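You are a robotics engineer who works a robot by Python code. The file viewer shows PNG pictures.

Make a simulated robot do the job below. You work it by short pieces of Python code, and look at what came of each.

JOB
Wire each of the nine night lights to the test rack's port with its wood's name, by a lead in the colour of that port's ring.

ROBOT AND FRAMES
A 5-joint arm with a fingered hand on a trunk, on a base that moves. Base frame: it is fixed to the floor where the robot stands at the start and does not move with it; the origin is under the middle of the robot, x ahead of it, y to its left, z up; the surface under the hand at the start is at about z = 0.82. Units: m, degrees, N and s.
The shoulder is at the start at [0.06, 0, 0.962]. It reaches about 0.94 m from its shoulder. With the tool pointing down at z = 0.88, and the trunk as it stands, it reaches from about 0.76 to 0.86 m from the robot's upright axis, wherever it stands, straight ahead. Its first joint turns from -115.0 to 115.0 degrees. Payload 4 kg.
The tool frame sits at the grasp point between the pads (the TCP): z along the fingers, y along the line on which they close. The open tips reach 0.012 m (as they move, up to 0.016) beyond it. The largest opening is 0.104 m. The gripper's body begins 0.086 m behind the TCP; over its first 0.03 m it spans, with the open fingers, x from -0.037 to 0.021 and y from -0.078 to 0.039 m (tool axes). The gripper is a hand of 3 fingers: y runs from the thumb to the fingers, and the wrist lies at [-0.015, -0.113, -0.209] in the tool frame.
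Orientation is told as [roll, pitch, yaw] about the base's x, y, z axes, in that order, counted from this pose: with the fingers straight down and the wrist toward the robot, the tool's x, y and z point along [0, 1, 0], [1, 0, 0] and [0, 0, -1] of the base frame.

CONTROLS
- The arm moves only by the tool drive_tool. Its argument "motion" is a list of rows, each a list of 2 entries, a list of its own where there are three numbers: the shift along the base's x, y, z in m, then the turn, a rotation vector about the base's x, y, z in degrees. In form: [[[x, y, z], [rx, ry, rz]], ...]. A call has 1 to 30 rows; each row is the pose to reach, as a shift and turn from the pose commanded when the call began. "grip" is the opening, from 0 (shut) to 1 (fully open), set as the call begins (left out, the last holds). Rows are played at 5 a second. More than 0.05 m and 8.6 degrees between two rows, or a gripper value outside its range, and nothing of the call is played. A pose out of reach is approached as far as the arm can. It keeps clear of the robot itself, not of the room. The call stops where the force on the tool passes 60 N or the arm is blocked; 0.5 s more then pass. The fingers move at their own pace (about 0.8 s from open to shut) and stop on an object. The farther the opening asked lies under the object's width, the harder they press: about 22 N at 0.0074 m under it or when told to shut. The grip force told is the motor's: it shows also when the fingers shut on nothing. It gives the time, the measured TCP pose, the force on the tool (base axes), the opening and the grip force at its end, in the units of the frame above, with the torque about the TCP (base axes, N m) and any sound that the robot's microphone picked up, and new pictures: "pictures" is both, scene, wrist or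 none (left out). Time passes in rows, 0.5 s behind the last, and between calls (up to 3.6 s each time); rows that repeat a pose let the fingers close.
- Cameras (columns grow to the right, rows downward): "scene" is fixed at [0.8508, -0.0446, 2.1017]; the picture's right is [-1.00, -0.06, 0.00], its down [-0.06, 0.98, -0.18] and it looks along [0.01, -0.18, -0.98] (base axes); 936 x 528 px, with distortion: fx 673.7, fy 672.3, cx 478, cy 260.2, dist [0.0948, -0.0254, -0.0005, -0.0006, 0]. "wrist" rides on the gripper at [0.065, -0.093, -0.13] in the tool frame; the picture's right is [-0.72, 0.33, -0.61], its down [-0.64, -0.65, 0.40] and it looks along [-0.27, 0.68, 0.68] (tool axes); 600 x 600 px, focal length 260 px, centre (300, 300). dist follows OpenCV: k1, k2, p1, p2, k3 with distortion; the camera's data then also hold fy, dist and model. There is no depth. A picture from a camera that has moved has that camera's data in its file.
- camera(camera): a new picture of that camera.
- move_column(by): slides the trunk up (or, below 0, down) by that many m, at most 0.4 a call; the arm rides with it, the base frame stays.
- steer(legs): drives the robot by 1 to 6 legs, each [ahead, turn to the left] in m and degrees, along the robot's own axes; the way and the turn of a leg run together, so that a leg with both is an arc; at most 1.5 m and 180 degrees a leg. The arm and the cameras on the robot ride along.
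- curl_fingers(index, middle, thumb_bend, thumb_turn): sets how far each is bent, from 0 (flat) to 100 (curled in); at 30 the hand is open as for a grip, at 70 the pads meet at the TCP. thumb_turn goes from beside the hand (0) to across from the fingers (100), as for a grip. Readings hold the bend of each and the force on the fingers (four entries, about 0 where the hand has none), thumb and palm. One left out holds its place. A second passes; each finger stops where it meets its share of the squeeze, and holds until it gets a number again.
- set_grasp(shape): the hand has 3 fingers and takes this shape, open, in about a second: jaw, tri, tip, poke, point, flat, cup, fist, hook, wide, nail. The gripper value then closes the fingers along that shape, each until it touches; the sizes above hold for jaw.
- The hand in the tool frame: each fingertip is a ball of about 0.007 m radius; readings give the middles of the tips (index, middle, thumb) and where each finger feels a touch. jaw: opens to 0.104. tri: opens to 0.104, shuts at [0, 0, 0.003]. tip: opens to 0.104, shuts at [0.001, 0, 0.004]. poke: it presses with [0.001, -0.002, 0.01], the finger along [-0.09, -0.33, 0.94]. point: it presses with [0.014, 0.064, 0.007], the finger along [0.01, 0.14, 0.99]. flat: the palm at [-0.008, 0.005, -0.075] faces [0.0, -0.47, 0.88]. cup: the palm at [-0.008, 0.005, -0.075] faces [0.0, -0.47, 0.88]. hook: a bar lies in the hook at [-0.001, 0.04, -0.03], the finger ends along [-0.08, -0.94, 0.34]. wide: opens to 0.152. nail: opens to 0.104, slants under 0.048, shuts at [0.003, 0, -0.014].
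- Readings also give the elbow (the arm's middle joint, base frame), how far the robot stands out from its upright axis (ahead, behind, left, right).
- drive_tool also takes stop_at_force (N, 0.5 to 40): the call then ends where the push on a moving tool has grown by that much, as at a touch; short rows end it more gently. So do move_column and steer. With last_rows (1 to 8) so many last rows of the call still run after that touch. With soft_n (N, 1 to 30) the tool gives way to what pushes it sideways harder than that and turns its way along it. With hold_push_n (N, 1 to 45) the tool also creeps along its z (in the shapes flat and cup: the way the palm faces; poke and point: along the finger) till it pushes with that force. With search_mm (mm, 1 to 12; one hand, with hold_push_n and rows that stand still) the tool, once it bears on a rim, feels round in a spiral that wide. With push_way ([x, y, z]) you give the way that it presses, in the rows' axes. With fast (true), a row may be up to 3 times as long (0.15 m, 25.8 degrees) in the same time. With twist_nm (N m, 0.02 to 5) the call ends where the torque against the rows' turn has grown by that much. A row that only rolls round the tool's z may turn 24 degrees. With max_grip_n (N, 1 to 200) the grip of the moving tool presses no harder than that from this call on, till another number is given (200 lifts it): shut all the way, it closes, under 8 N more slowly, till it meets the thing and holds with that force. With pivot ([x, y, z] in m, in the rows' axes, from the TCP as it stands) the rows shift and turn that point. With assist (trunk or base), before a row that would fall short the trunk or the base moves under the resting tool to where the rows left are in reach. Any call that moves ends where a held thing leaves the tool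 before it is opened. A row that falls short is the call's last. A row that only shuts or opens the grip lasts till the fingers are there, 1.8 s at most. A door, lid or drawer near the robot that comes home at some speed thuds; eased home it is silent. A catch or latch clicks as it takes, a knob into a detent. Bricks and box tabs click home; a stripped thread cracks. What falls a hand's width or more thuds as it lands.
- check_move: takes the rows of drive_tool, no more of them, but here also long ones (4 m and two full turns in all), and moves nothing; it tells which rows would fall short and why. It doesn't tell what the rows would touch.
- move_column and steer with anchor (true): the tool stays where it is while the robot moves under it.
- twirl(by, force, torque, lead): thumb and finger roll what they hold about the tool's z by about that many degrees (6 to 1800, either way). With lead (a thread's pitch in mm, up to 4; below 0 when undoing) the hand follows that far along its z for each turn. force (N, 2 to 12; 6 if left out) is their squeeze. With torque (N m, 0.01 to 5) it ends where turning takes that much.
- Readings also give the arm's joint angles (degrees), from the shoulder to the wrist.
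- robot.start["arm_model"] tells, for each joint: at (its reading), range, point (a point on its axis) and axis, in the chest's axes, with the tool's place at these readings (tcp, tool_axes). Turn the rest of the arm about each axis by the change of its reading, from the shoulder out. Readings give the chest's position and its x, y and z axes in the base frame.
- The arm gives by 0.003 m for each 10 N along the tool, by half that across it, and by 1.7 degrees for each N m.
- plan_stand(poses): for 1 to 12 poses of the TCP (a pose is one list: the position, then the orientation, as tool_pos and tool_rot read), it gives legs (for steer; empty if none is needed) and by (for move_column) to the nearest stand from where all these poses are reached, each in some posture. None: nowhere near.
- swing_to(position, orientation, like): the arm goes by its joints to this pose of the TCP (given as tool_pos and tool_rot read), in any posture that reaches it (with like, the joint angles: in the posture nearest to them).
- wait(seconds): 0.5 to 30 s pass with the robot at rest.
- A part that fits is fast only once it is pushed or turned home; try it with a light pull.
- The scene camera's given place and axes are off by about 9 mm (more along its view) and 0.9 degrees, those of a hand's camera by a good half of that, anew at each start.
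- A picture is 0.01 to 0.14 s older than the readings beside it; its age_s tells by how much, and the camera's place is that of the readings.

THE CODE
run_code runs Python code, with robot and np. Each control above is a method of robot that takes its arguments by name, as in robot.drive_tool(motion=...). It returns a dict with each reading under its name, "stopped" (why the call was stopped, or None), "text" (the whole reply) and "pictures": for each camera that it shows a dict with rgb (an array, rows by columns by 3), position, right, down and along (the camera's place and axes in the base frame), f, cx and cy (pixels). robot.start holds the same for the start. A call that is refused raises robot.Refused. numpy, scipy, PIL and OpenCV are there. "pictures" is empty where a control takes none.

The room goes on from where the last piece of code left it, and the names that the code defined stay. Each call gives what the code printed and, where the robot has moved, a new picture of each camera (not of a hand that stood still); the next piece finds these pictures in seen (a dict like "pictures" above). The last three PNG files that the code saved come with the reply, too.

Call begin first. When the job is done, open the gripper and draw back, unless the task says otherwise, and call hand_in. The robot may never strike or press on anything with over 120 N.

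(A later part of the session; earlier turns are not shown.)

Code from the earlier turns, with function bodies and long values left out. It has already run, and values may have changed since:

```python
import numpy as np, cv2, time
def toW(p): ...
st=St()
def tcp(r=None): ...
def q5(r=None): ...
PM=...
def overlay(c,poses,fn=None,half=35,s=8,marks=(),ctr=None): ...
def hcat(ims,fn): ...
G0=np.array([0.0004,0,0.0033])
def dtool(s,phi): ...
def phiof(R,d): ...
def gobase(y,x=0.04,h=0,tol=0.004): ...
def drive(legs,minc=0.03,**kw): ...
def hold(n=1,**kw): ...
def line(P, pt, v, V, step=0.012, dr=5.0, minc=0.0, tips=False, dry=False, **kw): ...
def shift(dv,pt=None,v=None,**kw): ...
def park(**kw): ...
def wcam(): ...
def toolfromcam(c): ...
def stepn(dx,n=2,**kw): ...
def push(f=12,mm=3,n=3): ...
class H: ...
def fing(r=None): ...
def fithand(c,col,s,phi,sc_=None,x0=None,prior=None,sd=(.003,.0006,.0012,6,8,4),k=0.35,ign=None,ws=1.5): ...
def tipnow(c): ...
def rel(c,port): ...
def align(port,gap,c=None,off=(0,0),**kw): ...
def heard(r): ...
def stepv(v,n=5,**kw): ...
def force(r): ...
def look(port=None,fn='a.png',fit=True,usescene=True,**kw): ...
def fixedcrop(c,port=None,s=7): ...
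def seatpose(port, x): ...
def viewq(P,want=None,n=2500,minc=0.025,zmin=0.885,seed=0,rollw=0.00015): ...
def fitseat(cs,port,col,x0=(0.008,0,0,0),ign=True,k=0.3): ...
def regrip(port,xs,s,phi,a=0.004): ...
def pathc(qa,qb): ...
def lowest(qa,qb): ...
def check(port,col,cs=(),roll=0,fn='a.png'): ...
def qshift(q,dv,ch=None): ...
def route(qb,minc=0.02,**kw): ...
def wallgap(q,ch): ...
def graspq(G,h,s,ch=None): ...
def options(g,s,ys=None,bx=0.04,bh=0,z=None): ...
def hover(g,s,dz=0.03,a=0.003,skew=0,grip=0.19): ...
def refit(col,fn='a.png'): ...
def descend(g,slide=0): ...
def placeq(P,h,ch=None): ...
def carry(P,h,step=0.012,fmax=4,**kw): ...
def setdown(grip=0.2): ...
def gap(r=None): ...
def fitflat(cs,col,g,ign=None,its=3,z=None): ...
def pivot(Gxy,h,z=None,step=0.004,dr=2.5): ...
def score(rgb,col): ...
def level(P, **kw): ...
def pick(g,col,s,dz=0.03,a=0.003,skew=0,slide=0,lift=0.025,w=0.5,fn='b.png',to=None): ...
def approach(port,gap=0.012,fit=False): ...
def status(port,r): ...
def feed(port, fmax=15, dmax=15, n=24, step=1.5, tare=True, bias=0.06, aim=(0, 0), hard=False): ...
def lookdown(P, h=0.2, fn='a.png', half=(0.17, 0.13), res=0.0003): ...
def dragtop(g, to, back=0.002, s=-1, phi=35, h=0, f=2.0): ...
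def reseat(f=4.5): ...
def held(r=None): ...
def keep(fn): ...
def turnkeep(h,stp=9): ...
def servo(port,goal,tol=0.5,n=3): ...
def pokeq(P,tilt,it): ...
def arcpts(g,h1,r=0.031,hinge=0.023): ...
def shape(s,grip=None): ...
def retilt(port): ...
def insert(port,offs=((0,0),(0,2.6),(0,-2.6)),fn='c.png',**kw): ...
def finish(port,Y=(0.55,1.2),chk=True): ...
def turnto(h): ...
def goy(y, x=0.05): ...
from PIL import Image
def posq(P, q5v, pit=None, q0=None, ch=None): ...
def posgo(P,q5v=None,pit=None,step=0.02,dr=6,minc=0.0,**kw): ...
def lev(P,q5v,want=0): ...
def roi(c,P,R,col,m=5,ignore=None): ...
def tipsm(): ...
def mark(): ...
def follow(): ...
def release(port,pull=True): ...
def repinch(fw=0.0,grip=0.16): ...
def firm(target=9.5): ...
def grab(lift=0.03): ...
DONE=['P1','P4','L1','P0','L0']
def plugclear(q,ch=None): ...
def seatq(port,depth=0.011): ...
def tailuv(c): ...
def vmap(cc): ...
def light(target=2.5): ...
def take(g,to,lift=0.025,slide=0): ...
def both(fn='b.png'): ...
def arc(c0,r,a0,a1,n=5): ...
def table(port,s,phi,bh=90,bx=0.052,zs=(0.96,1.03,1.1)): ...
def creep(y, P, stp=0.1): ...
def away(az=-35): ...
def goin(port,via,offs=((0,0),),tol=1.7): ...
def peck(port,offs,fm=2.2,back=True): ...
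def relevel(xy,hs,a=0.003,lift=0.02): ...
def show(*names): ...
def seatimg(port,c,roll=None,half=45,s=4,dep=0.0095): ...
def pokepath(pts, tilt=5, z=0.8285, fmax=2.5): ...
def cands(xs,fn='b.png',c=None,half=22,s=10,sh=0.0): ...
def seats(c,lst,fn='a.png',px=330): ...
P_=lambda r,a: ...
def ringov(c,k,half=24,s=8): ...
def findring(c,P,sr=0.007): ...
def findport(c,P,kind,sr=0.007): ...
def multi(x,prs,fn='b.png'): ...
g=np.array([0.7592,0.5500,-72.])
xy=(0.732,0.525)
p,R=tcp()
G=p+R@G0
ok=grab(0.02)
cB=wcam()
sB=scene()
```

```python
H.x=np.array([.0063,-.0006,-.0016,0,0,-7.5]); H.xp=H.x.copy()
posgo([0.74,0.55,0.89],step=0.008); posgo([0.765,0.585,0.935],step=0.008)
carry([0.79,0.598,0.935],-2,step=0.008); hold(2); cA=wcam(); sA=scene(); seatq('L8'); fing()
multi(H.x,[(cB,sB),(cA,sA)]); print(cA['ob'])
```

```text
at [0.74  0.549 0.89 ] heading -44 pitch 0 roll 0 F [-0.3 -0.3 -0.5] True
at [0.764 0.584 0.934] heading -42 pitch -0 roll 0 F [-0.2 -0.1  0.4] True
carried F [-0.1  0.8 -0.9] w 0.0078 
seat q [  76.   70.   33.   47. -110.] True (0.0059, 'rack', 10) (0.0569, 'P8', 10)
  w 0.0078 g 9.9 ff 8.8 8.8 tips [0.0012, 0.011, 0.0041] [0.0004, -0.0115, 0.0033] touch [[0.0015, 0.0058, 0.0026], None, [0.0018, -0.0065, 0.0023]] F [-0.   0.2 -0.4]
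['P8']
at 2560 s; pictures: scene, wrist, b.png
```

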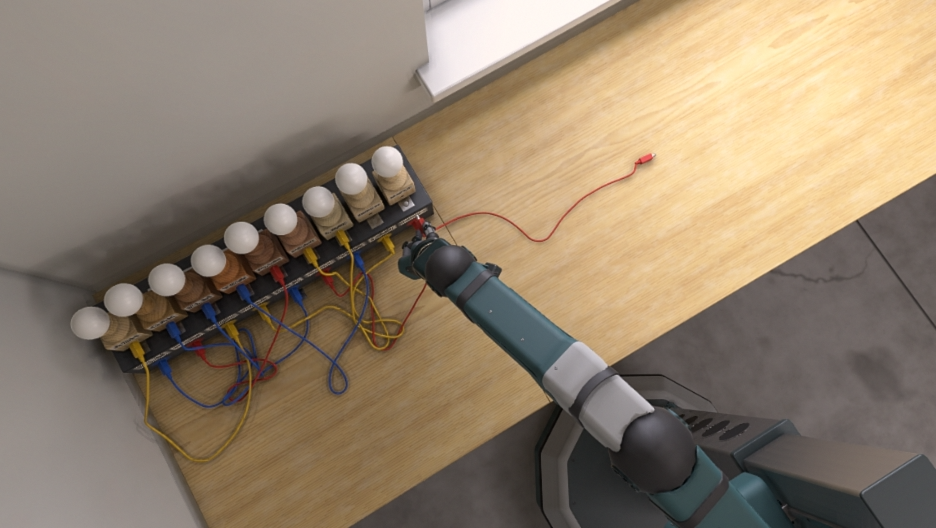

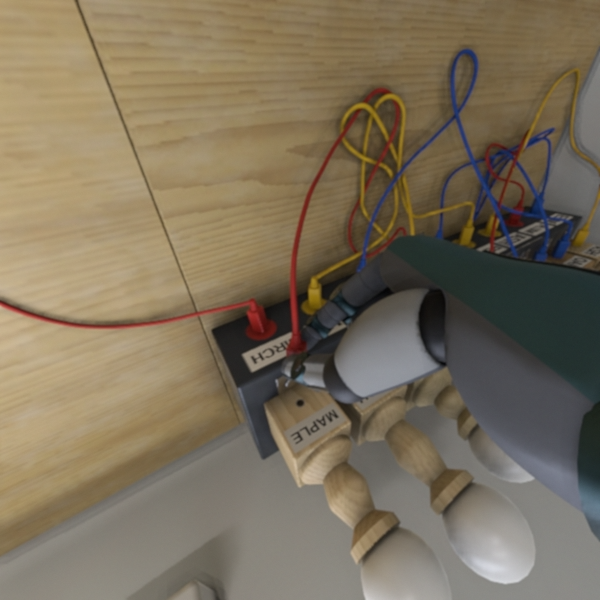

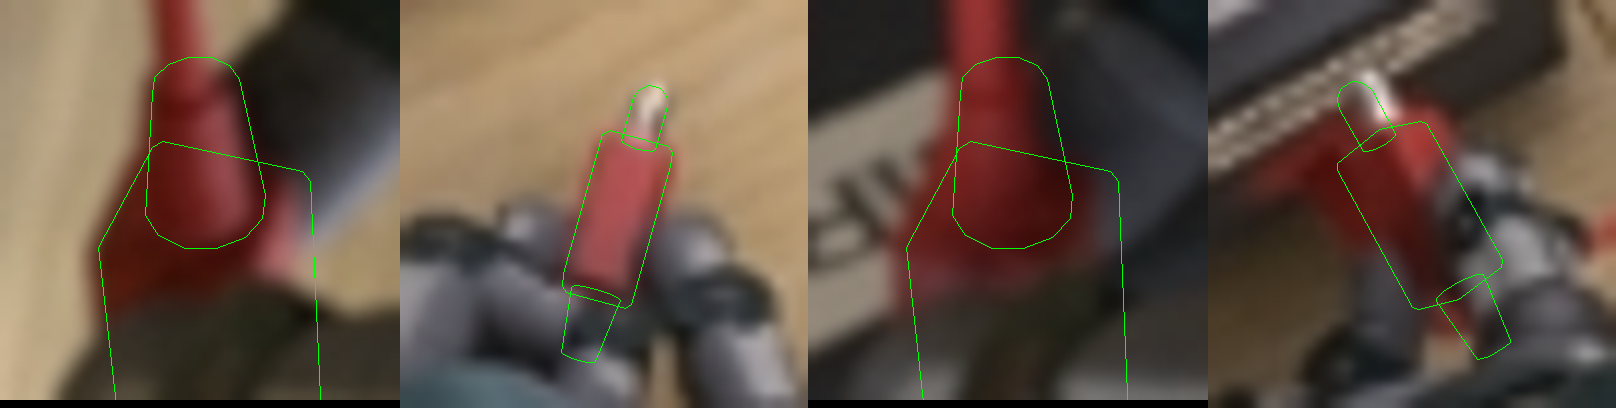

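```python
H.x=np.array([.0078,-.0006,-.0022,0,0,-7.5])
carry([0.765,0.585,0.935],-42,step=0.008)
posgo([0.735,0.545,0.87],step=0.008); posgo([0.728,0.535,0.842],step=0.006)
p,R=tcp(); print('roll',np.degrees(np.arcsin(-R[2,1])))
G=p+R@G0; d=R@dtool(H.s,H.phi); hh=np.degrees(np.arctan2(d[1],d[0])); print(hh)
repinch(fw=0.0045,grip=0.15)
ok=grab(0.02); firm(9.5); H.x[1]=-.0003; H.x[5]=-6; H.xp=H.x.copy(); hold(2); cB=wcam(); sB=scene(); multi(H.x,[(cB,sB)]); print(H.phi,H.x,cB['ob']); fing()
```

```text
carried F [-0.2  0.1 -0.1] w 0.0078 
at [0.735 0.545 0.868] heading -45 pitch 0 roll -1 F [ 0.4  0.4 -0.4] True
at [0.727 0.535 0.842] heading -46 pitch 0 roll -1 F [ 0.6 -0.6 -0.2] True
roll -0.7000000000000001
-38.20366939839004
repinch 5 [0.7314 0.5306 0.8286]
  w 0.0069 g 10.4 ff 9.7 9.7 tips [0.0003, 0.0102, 0.0046] [-0.0002, -0.0122, 0.0036] touch [[0.001, 0.0058, 0.0028], None, [-0.0002, -0.0062, 0.0042]] F [-0.3 -0.1 -0.7]
45.40100875421424 [ 0.0033 -0.0003 -0.0015  0.      0.     -6.    ] ['P6', 'P7']
  w 0.0078 g 9.7 ff 9.7 9.7 tips [0.0015, 0.0104, 0.0045] [-0.0001, -0.0114, 0.0033] touch [[0.001, 0.006, 0.0024], None, [-0.0005, -0.0059, 0.0021]] F [ 0.1  0.4 -0.4]
at 2583 s; pictures: scene, wrist, b.png
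```

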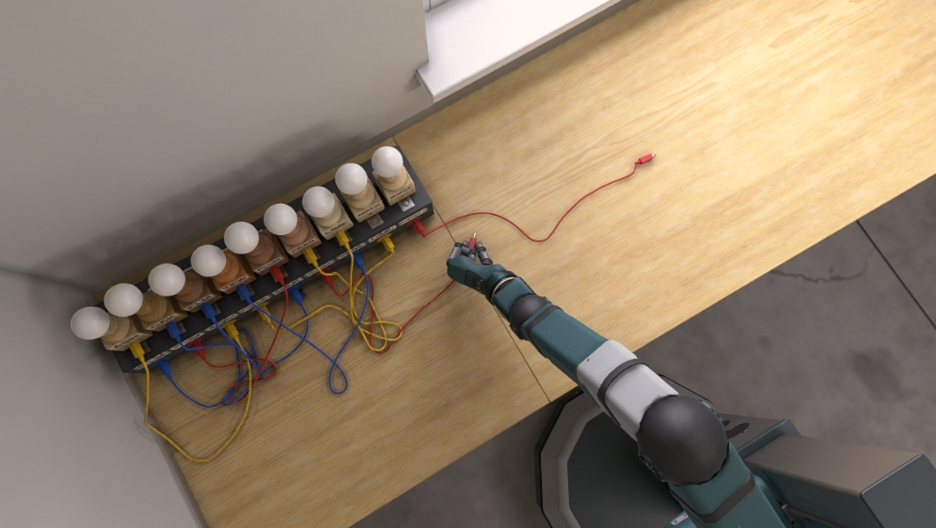

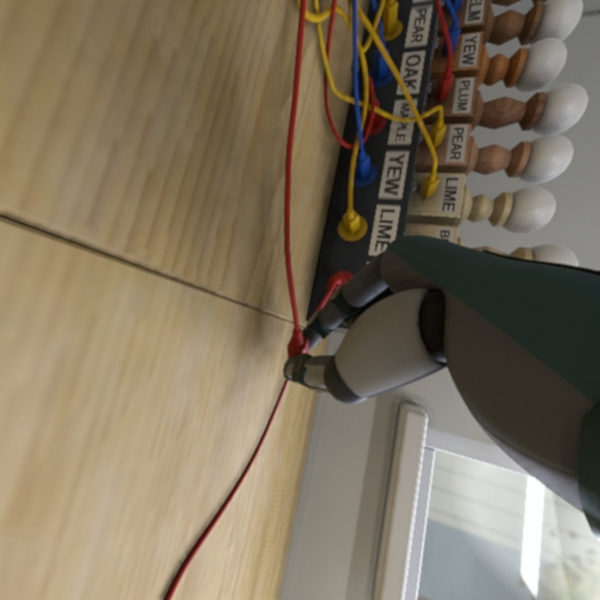

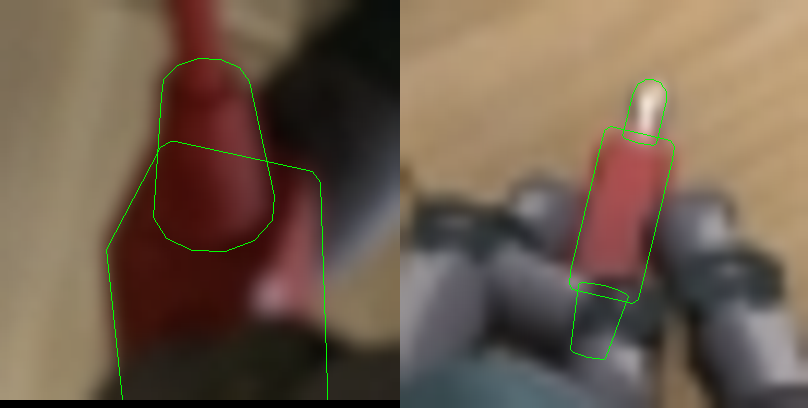

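```python
H.x0=H.x.copy(); t0_=tailuv(wcam())
posgo([0.74,0.55,0.89],step=0.008); posgo([0.765,0.585,0.935],step=0.008)
carry([0.79,0.598,0.935],-2,step=0.008); hold(2); cA=wcam(); sA=scene(); print(tailuv(cA)-t0_,cA['ob'])
multi(H.x,[(cB,sB),(cA,sA)])
approach('L8',0.012); hold(2); look('L8',fit=False); seatq('L8')
```

```text
at [0.74  0.549 0.889] heading -43 pitch -0 roll -1 F [ 0.1 -0.7 -0.2] True
at [0.766 0.583 0.934] heading -41 pitch -0 roll -1 F [ 0.5  0.6 -0.5] True
carried F [-0.1  1.1 -0.1] w 0.0079 
[-0.2543 -1.029 ] ['P8']
at port q [  75.8   61.6   50.4   36.4 -109.1] roll 40
  w 0.008 g 9.9 ff 9.9 9.7 tips [0.0015, 0.0104, 0.0045] [-0.0001, -0.0113, 0.0028] touch [[0.0006, 0.0064, 0.0028], None, [0.0004, -0.0054, 0.0033]] F [ 0.4 -0.5 -0.5]
tip [-13.7   2.    1.4] yaw,pitch [0.2 0.2] ['P8']
seat q [  76.   69.   36.   44. -109.] True (0.0056, 'rack', 10) (0.057, 'P8', 10)
at 2592 s; pictures: scene, wrist, b.png, a.png
```

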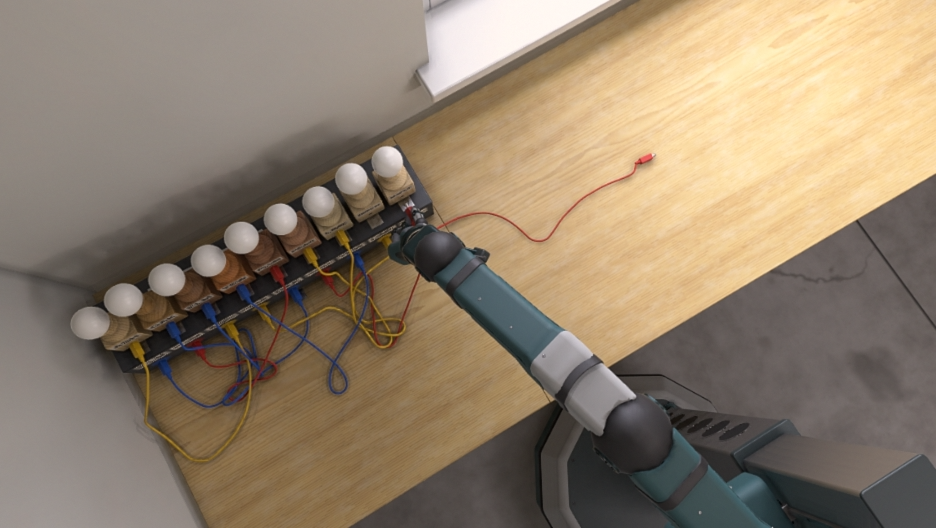

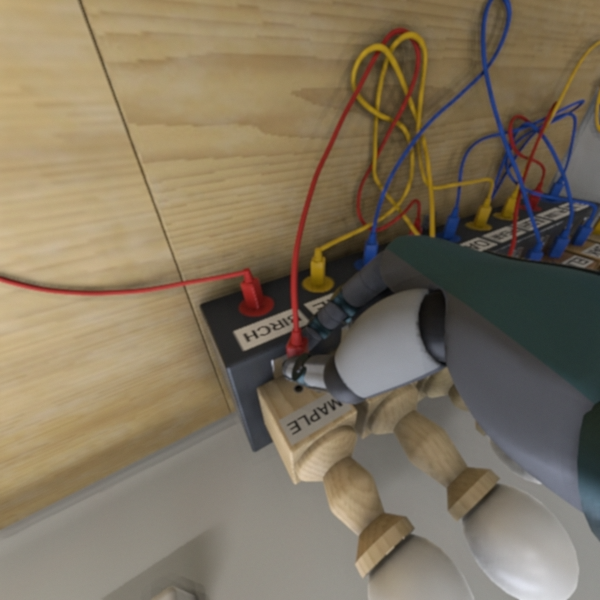

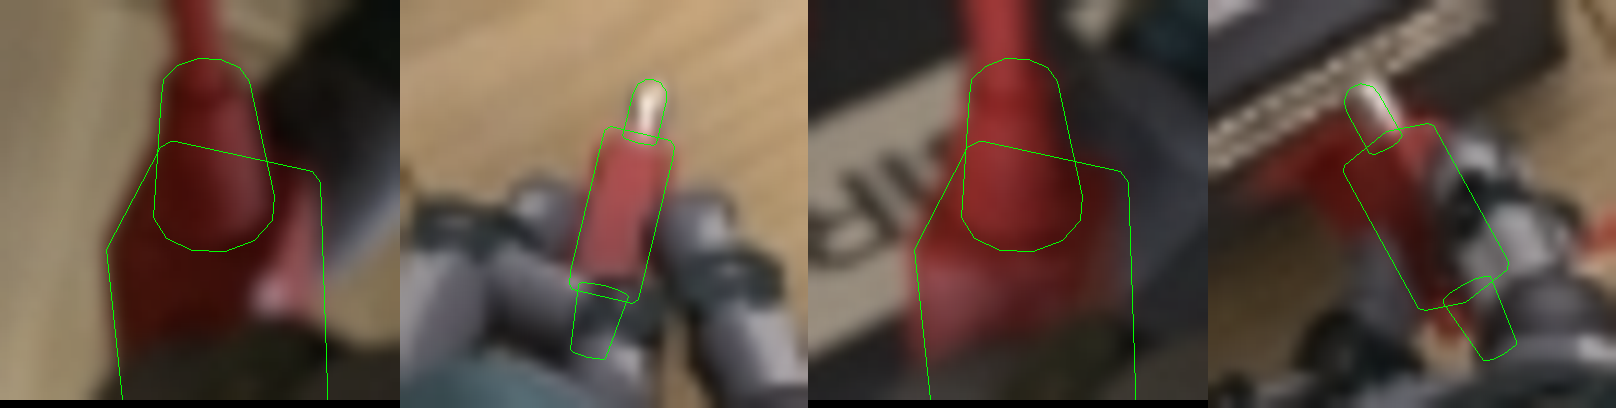

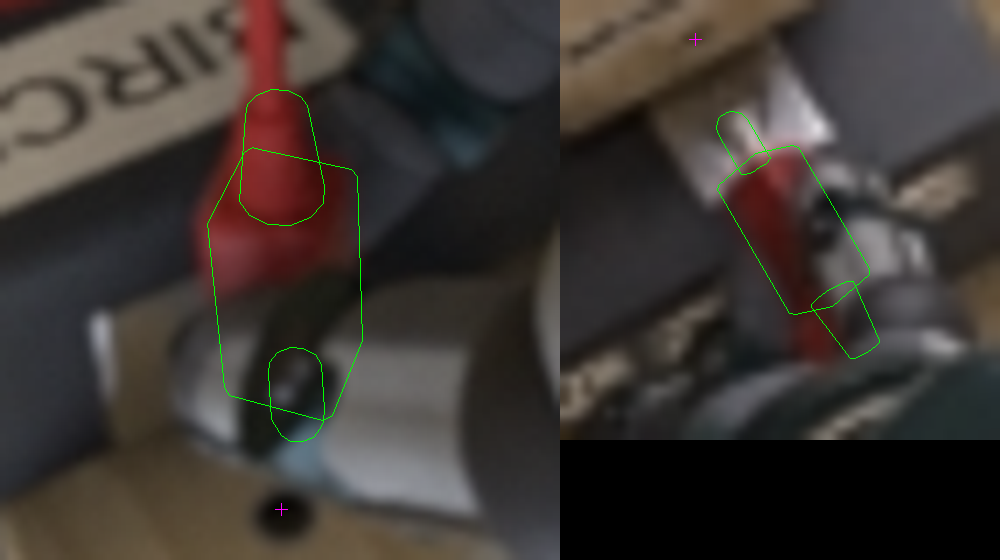

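```python
H.x=np.array([.0035,-.0003,-.0019,0,-1.8,-5.5])
print(insert('L8',offs=((0,0),)))
```

```text
[0. 0.] -1.3(-0.2,-0.6) F0.1(-0.0,0.7) t-0.5,-0.1 | -0.0(-0.0,0.1) F0.1(0.2,0.1) t-0.5,-0.0 | 0.9(-0.7,-0.0) F0.2(-0.1,0.4) t-0.6,0.1 | 2.1(0.2,-0.2) F0.1(-0.1,0.4) t-0.9,0.1 | 2.0(0.2,-0.2) F0.2(-0.4,0.3) t-1.9,-0.3 | 3.2(-0.1,0.9) F-0.4(0.5,0.0) t-2.3,0.5
4.5(0.5,-0.6) F-0.7(0.3,0.9) | 6.2(-0.4,0.5) F-2.3(-0.2,0.7) | 7.3(0.5,0.6) F-3.4(0.1,0.6) | 7.7(-0.0,-0.0) F-4.8(0.6,1.2) | 8.5(-0.1,-0.6) F-6.4(0.8,1.5) | 9.2(0.3,0.0) F-8.6(1.1,1.3) | 10.4(0.7,-0.4) F-10.5(1.8,1.1) | 10.5(-0.1,-0.1) F-12.6(2.8,1.8) | 11.6(0.2,-0.3) F-15.5(4.0,1.7)
  w 0.0064 g 22.4 ff 24.2 21.1 tips [0.0026, 0.0096, 0.0029] [0.0008, -0.0077, 0.0023] touch [[0.0023, 0.0053, 0.0029], None, [0.0006, -0.0067, 0.0021]] F [-15.5   4.3   1.3]
no snap
False
at 2622 s; pictures: scene, wrist, c.png
```

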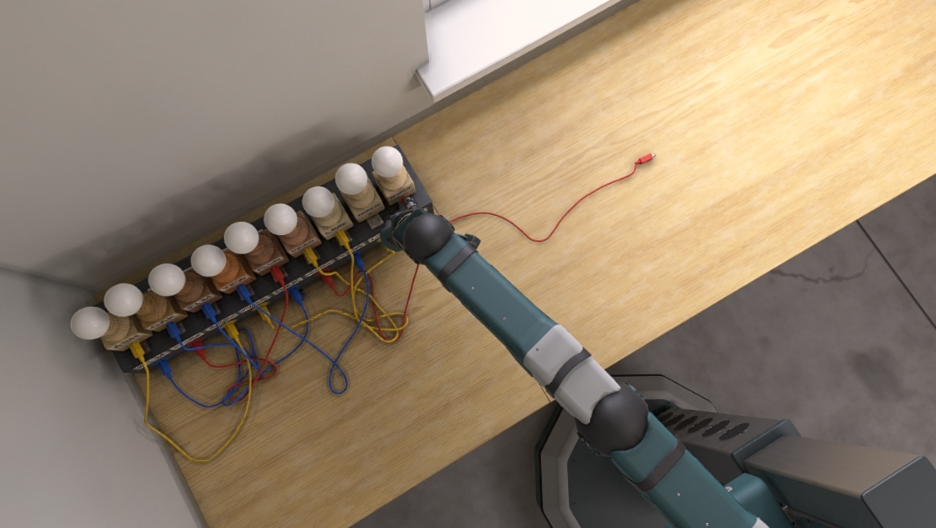

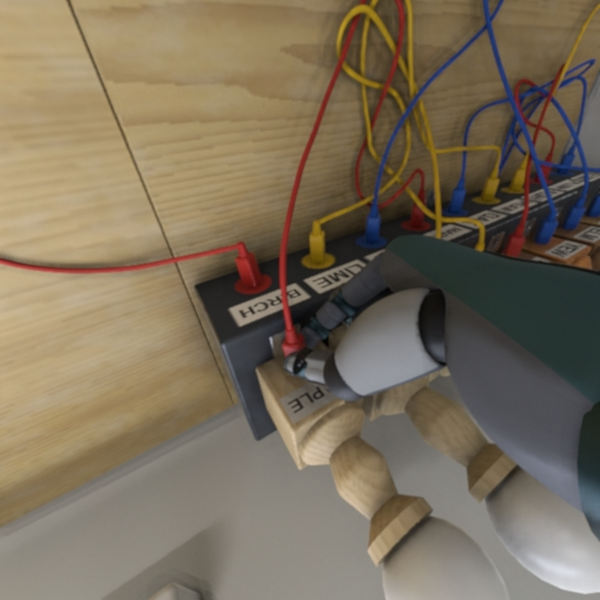

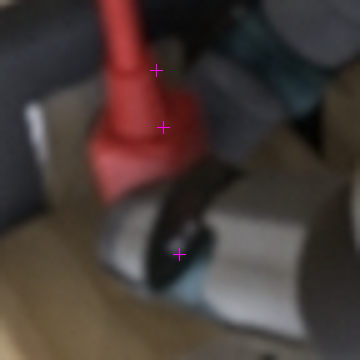

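```python
r=stepv([-4,0.8,0.4],4); print(status('L8',r)[3])
r=stepv([-1.5,0.3,0.3],4); print(status('L8',r)[3]); fing()
c=wcam(); s_=scene(); ro=np.degrees(np.arcsin(-tcp()[1][2,1]))*H.s; print(ro,c['ob'])
o=[seatpose('L8',[0.006,ro,0,0])]
hcat([overlay(c,o,half=24,s=10,ctr=o[0][0]-0.01*NRM),overlay(s_,o,half=20,s=12)],'a.png')
```

```text
10.8(0.2,-0.8) F-6.4(4.0,0.2)
10.7(0.3,-0.7) F-4.3(2.6,-0.1)
  w 0.0063 g 22.1 ff 22.5 19.9 tips [0.0026, 0.0096, 0.0029] [0.0008, -0.0077, 0.0023] touch [[0.0009, 0.0062, 0.0023], None, [0.001, -0.007, 0.002]] F [-4.3  2.7 -0.5]
-39.8 ['P6', 'P7', 'P8']
at 2623 s; pictures: scene, wrist, a.png
```

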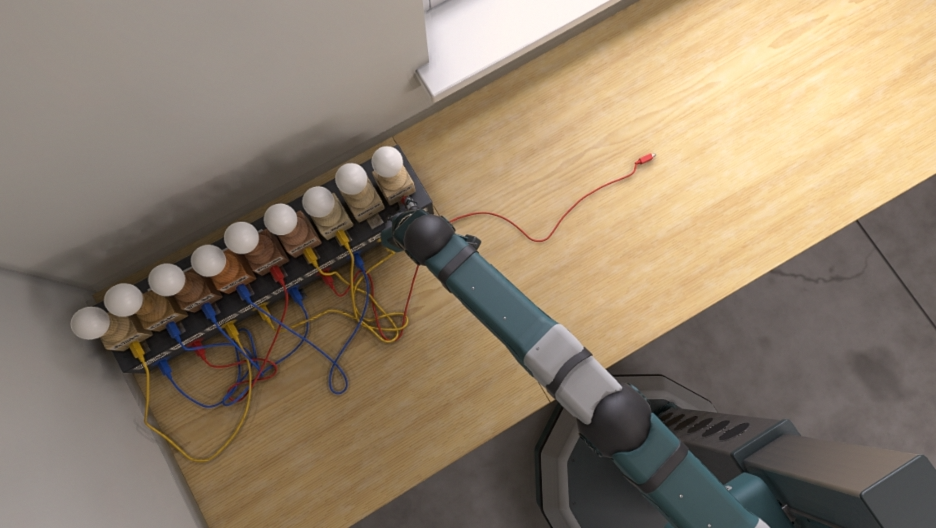

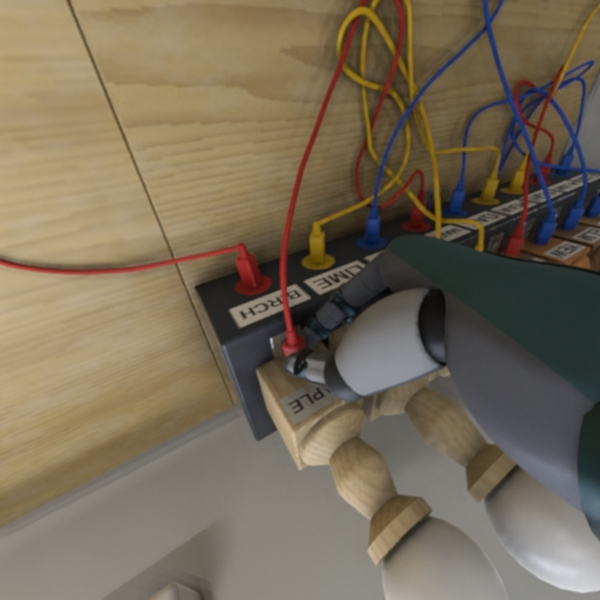

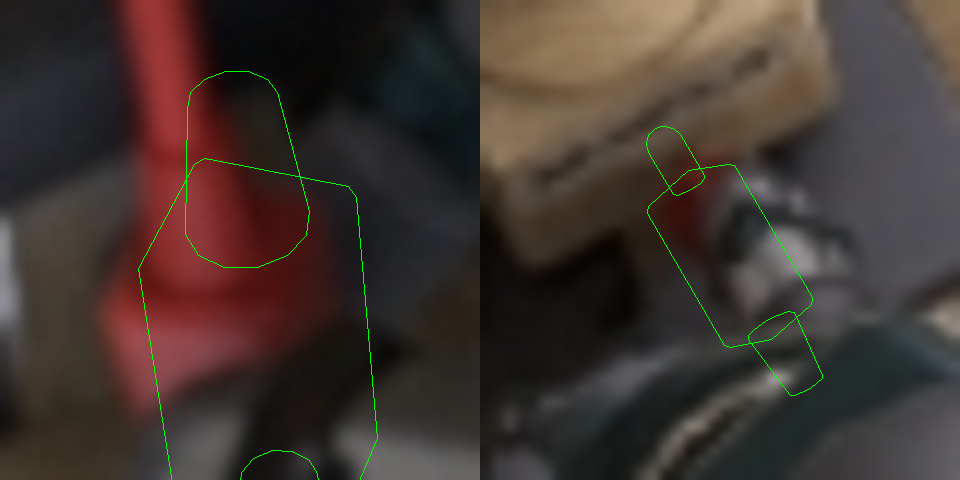

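```python
for v in([0,1.2,1.0],[0,0.9,1.0]):
    r=stepv(v,5); print(status('L8',r)[3])
def seatview(port,dep=0.008):
    c=wcam(); s_=scene(); ro=np.degrees(np.arcsin(-tcp()[1][2,1]))*H.s; o=[seatpose(port,[dep,ro,0,0])]
    hcat([overlay(c,o,half=24,s=10,ctr=o[0][0]-0.01*NRM),overlay(s_,o,half=20,s=12)],'a.png')
seatview('L8')
```

```text
10.4(0.5,-0.6) F-3.0(1.0,-0.0)
10.3(1.3,0.5) F-2.4(-0.0,-1.0)
at 2626 s; pictures: scene, wrist, a.png
```

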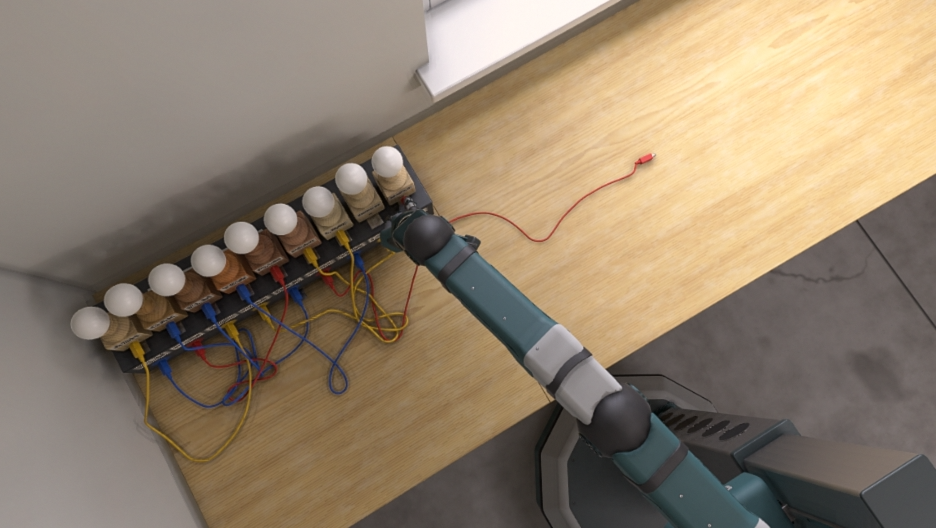

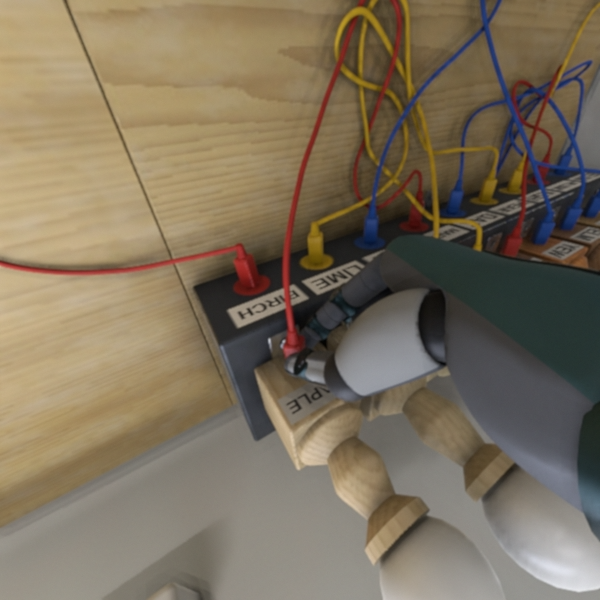

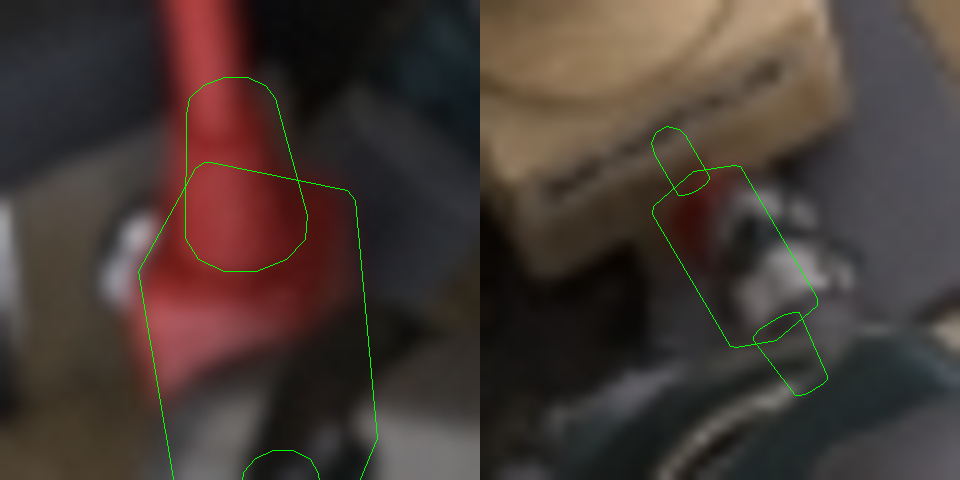

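```python
print(feed('L8',tare=False,aim=(1.9,0.7),step=1.4,hard=True,dmax=16,fmax=16))
seatview('L8',0.0095)
```

```text
10.4(1.4,0.4) F-5.2(1.0,-1.8) | 11.0(1.7,0.4) F-7.8(0.6,-0.5) | 12.2(2.5,1.0) F-9.8(0.3,-0.3) | 13.7(2.2,0.6) F-10.2(0.8,-0.5) | 14.8(1.8,0.9) F-12.3(0.7,0.1) {'heard': 'snap'}
  w 0.0067 g 21.5 ff 23.5 21.4 tips [0.0021, 0.0079, 0.0029] [0.0003, -0.0088, 0.0017] touch [[0.0018, 0.0057, 0.0031], None, [0.0005, -0.0068, 0.0033]] F [-12.3   1.   -0.4]
True
at 2631 s; pictures: scene, wrist, a.png
```

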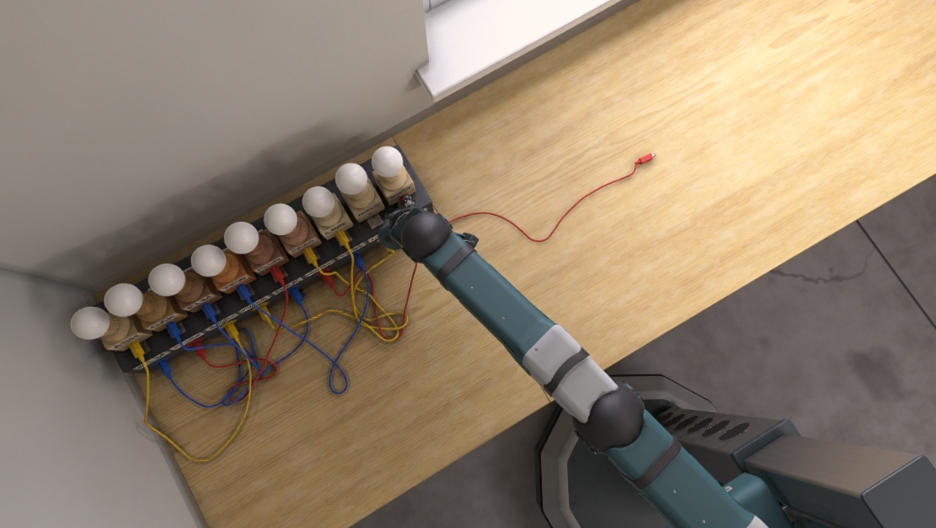

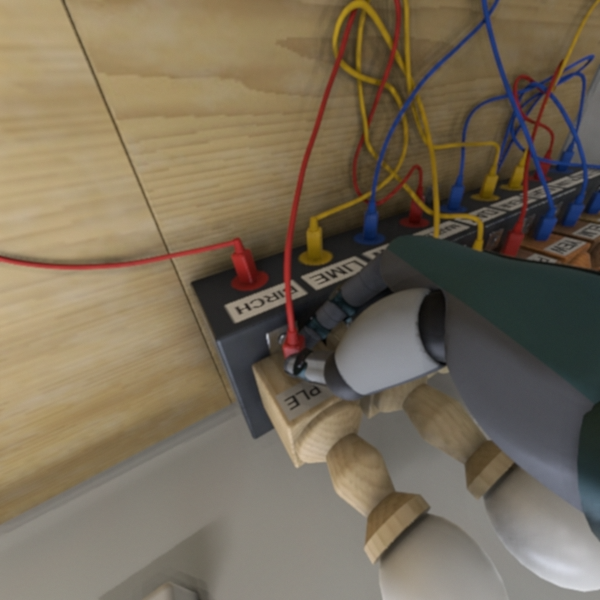

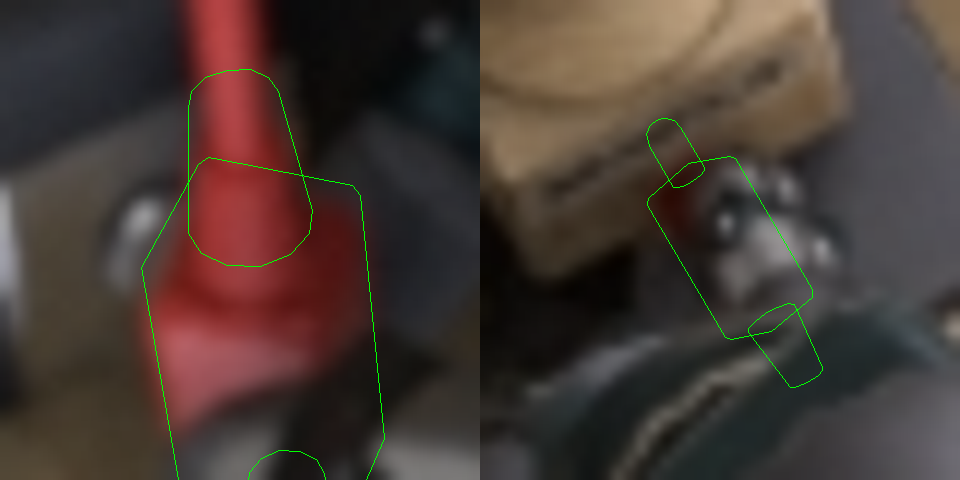

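```python
r=stepv([0.8,0,0],4); print(status('L8',r)[3])
c1=release('L8'); DONE.append('L8')
route(viewq(PM['L8']-0.012*NRM,zmin=0.97)); hold(2); c2=wcam(); print(c2['ob'])
seats(c2,[('L8',-40),('L6',44)],px=500)
print({k:PM[k].round(4) for k in('L6','L7','L8')})
Image.fromarray(c2['rgb']).resize((1200,1200),Image.BICUBIC).save('c.png')
route([70,5,108,25,q5()[4]]); L=survey('b.png',Y=(0.05,1.0),res=0.0006)
```

```text
15.2(1.9,0.9) F-15.0(0.4,-0.5)
light pull [5.1 0.3 0.7] {}
['L7']
{'L6': array([0.8588, 0.7286, 0.9244]), 'L7': array([0.858 , 0.6646, 0.9244]), 'L8': array([0.8572, 0.6007, 0.9244])}
0 r 0.7058 0.1466 -94 0.89 | 1 r 0.8150 0.7969 4 0.77 | 2 r 0.8189 0.5968 -18 0.66 | 3 y 0.6983 0.7733 16 0.7 | 4 y 0.7763 0.7636 161 0.7 | 5 y 0.7328 0.7825 161 0.69 | 6 y 0.8202 0.6631 -11 0.68 | 7 y 0.8053 0.7510 -35 0.66 | 8 y 0.8232 0.9902 0 0.64 | 9 y 0.8102 0.9293 12 0.63 | 10 b 0.8215 0.7272 -10 0.64 |
at 2645 s; pictures: scene, wrist, a.png, c.png, b.png
```

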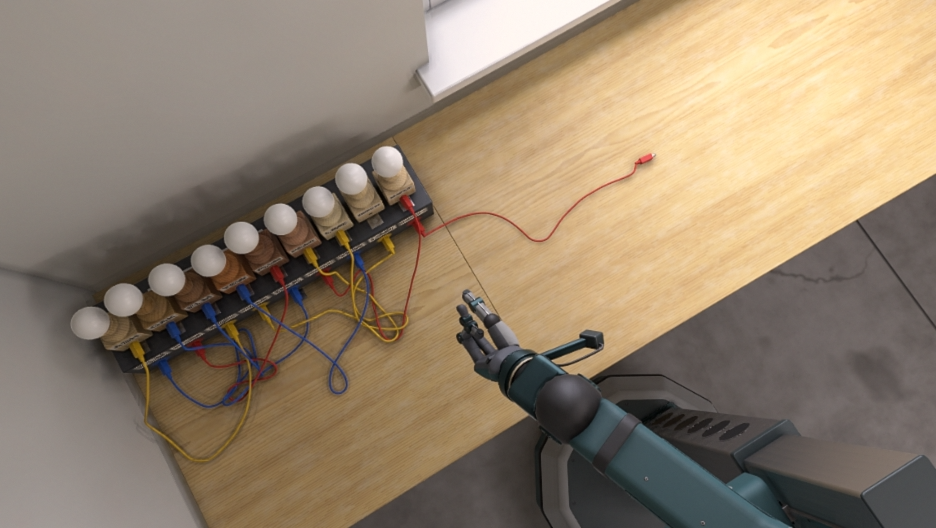

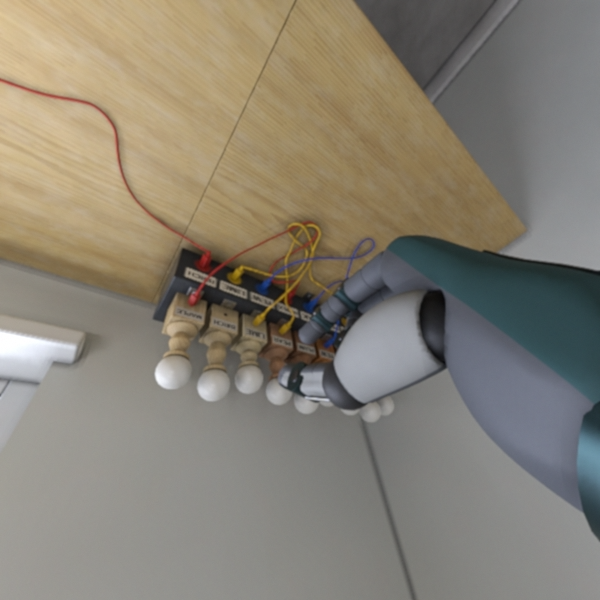

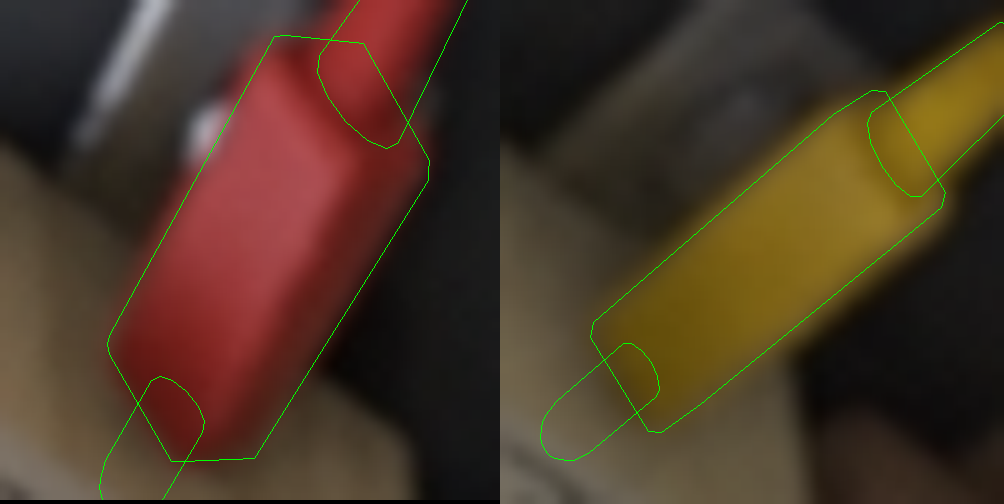

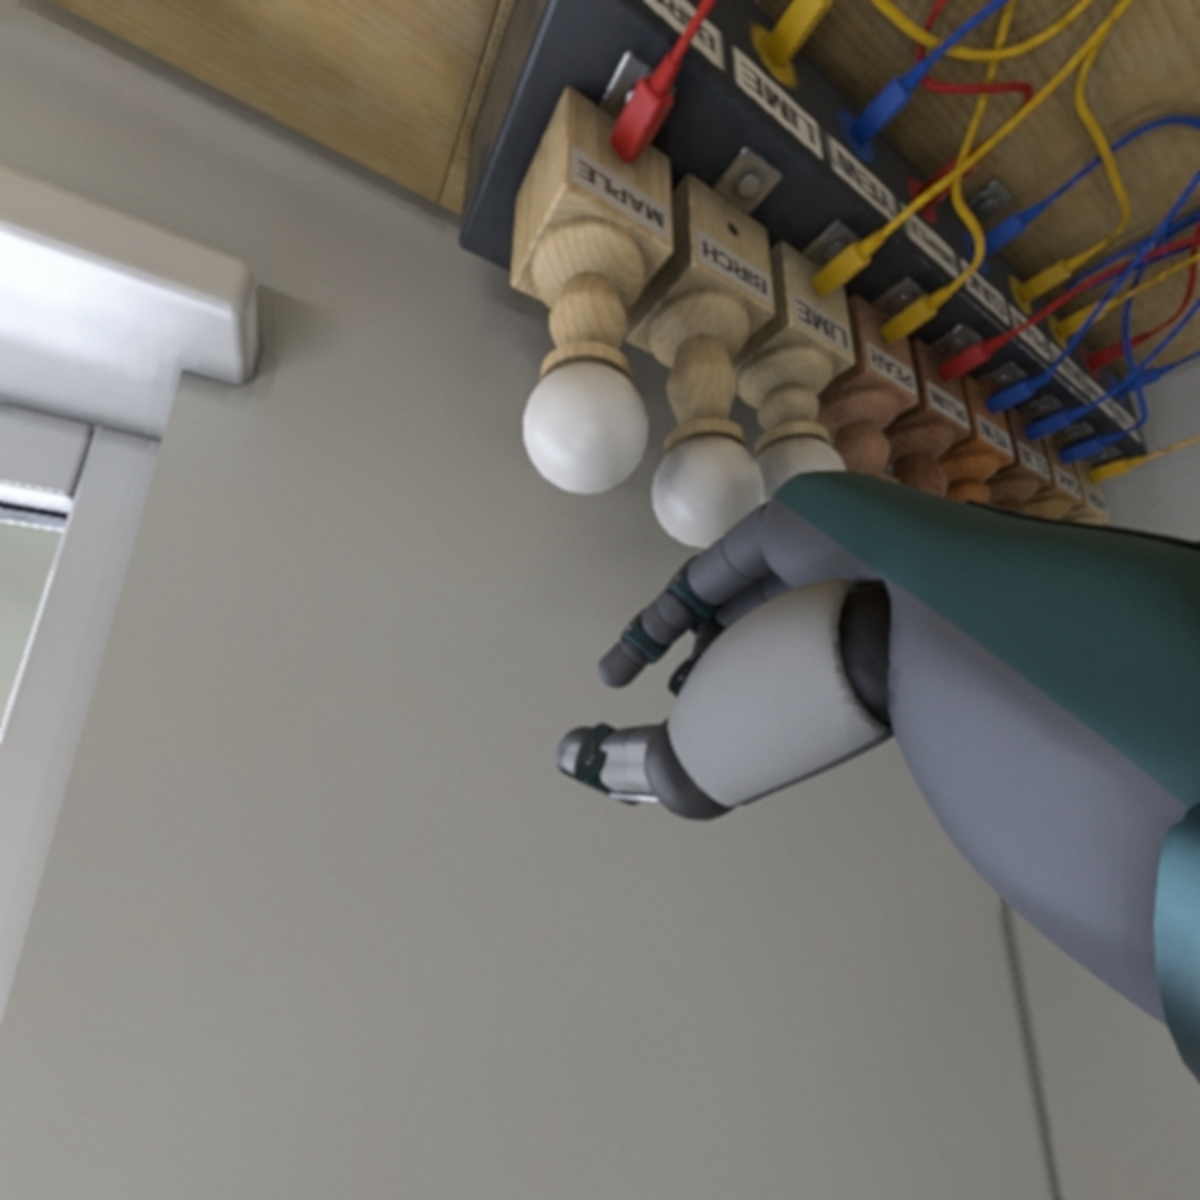

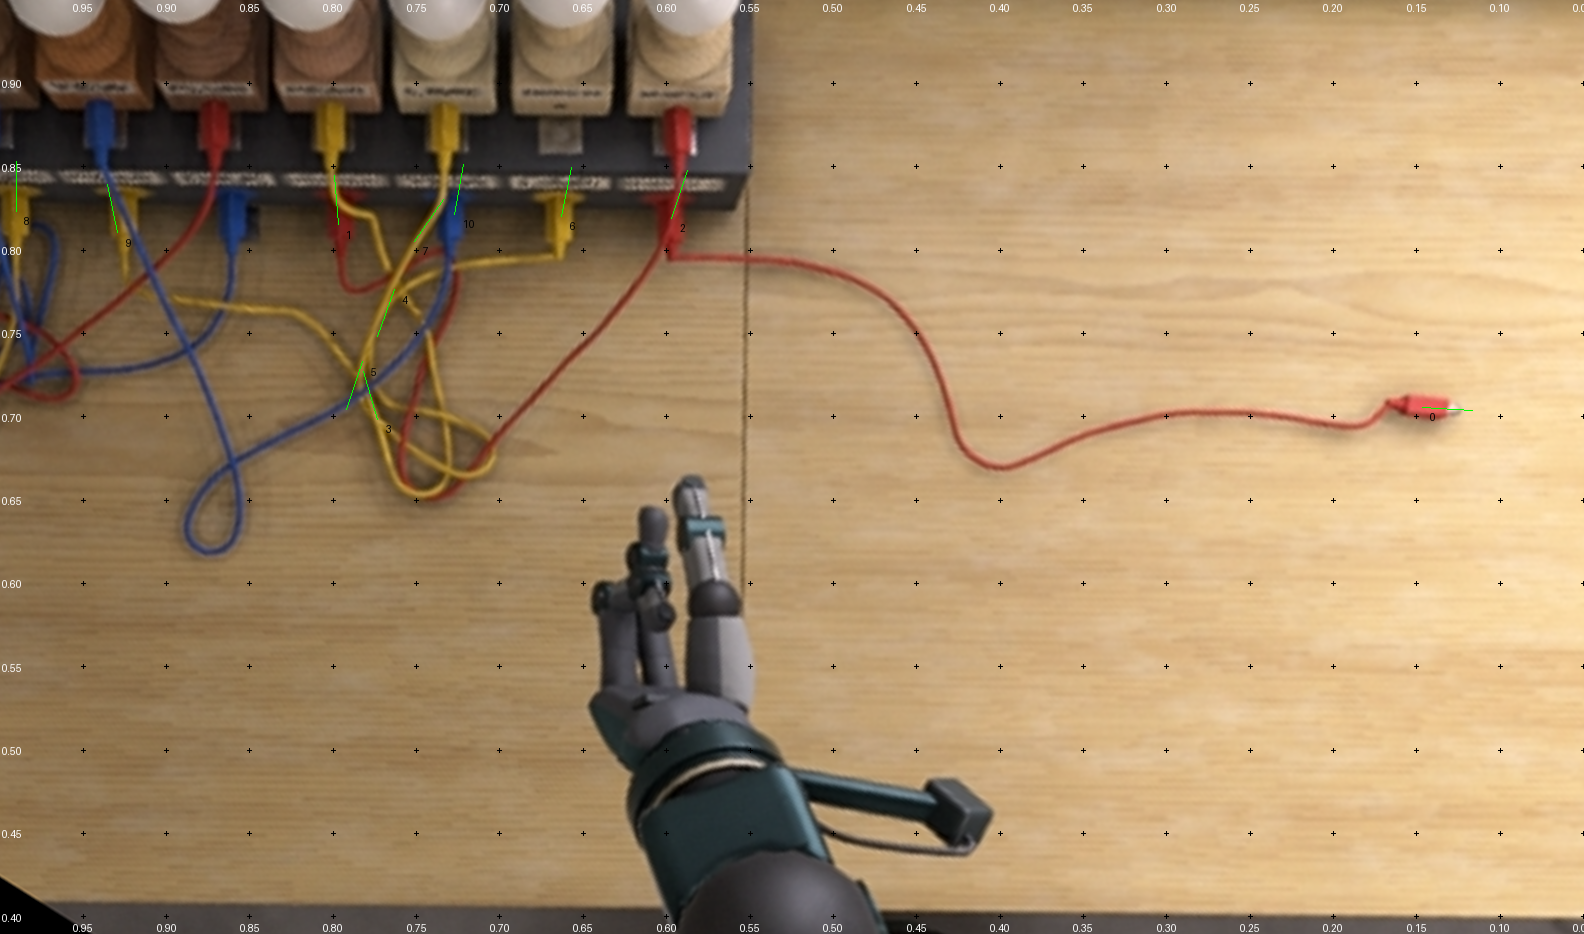

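```python
route([90,10,108,25,0]); goy(0.22)
g=np.array([0.7058,0.1466,-94.]); options(g,-1)
for h in(-62,-58,-55): options([0.705,0.15,h],-1)
hover(g,-1,a=0.002,skew=0,grip=0.17); g2=refit('r'); print(gap())
```

```text
base [ 0.051  0.221 89.8  ]
None (array([102.,  52.,  86.,   4., -10.]), np.float64(6.3), (0.0158, 'bench', 10))
None (array([100.,  50.,  97., -17., -50.]), np.float64(35.6), (0.0121, 'bench', 10))
None (array([ 99.,  51.,  99., -23., -56.]), np.float64(41.6), (0.0109, 'bench', 10))
None (array([ 99.,  51., 101., -30., -61.]), np.float64(47.0), (0.0097, 'bench', 10))
hover [102.  49.  87.   7. -10.] phi 6.2
refit [  0.7045   0.1446 -93.7644] d [-1.3 -2.   0.2] 0.272 0
0.0186
at 2655 s; pictures: scene, wrist, a.png
```

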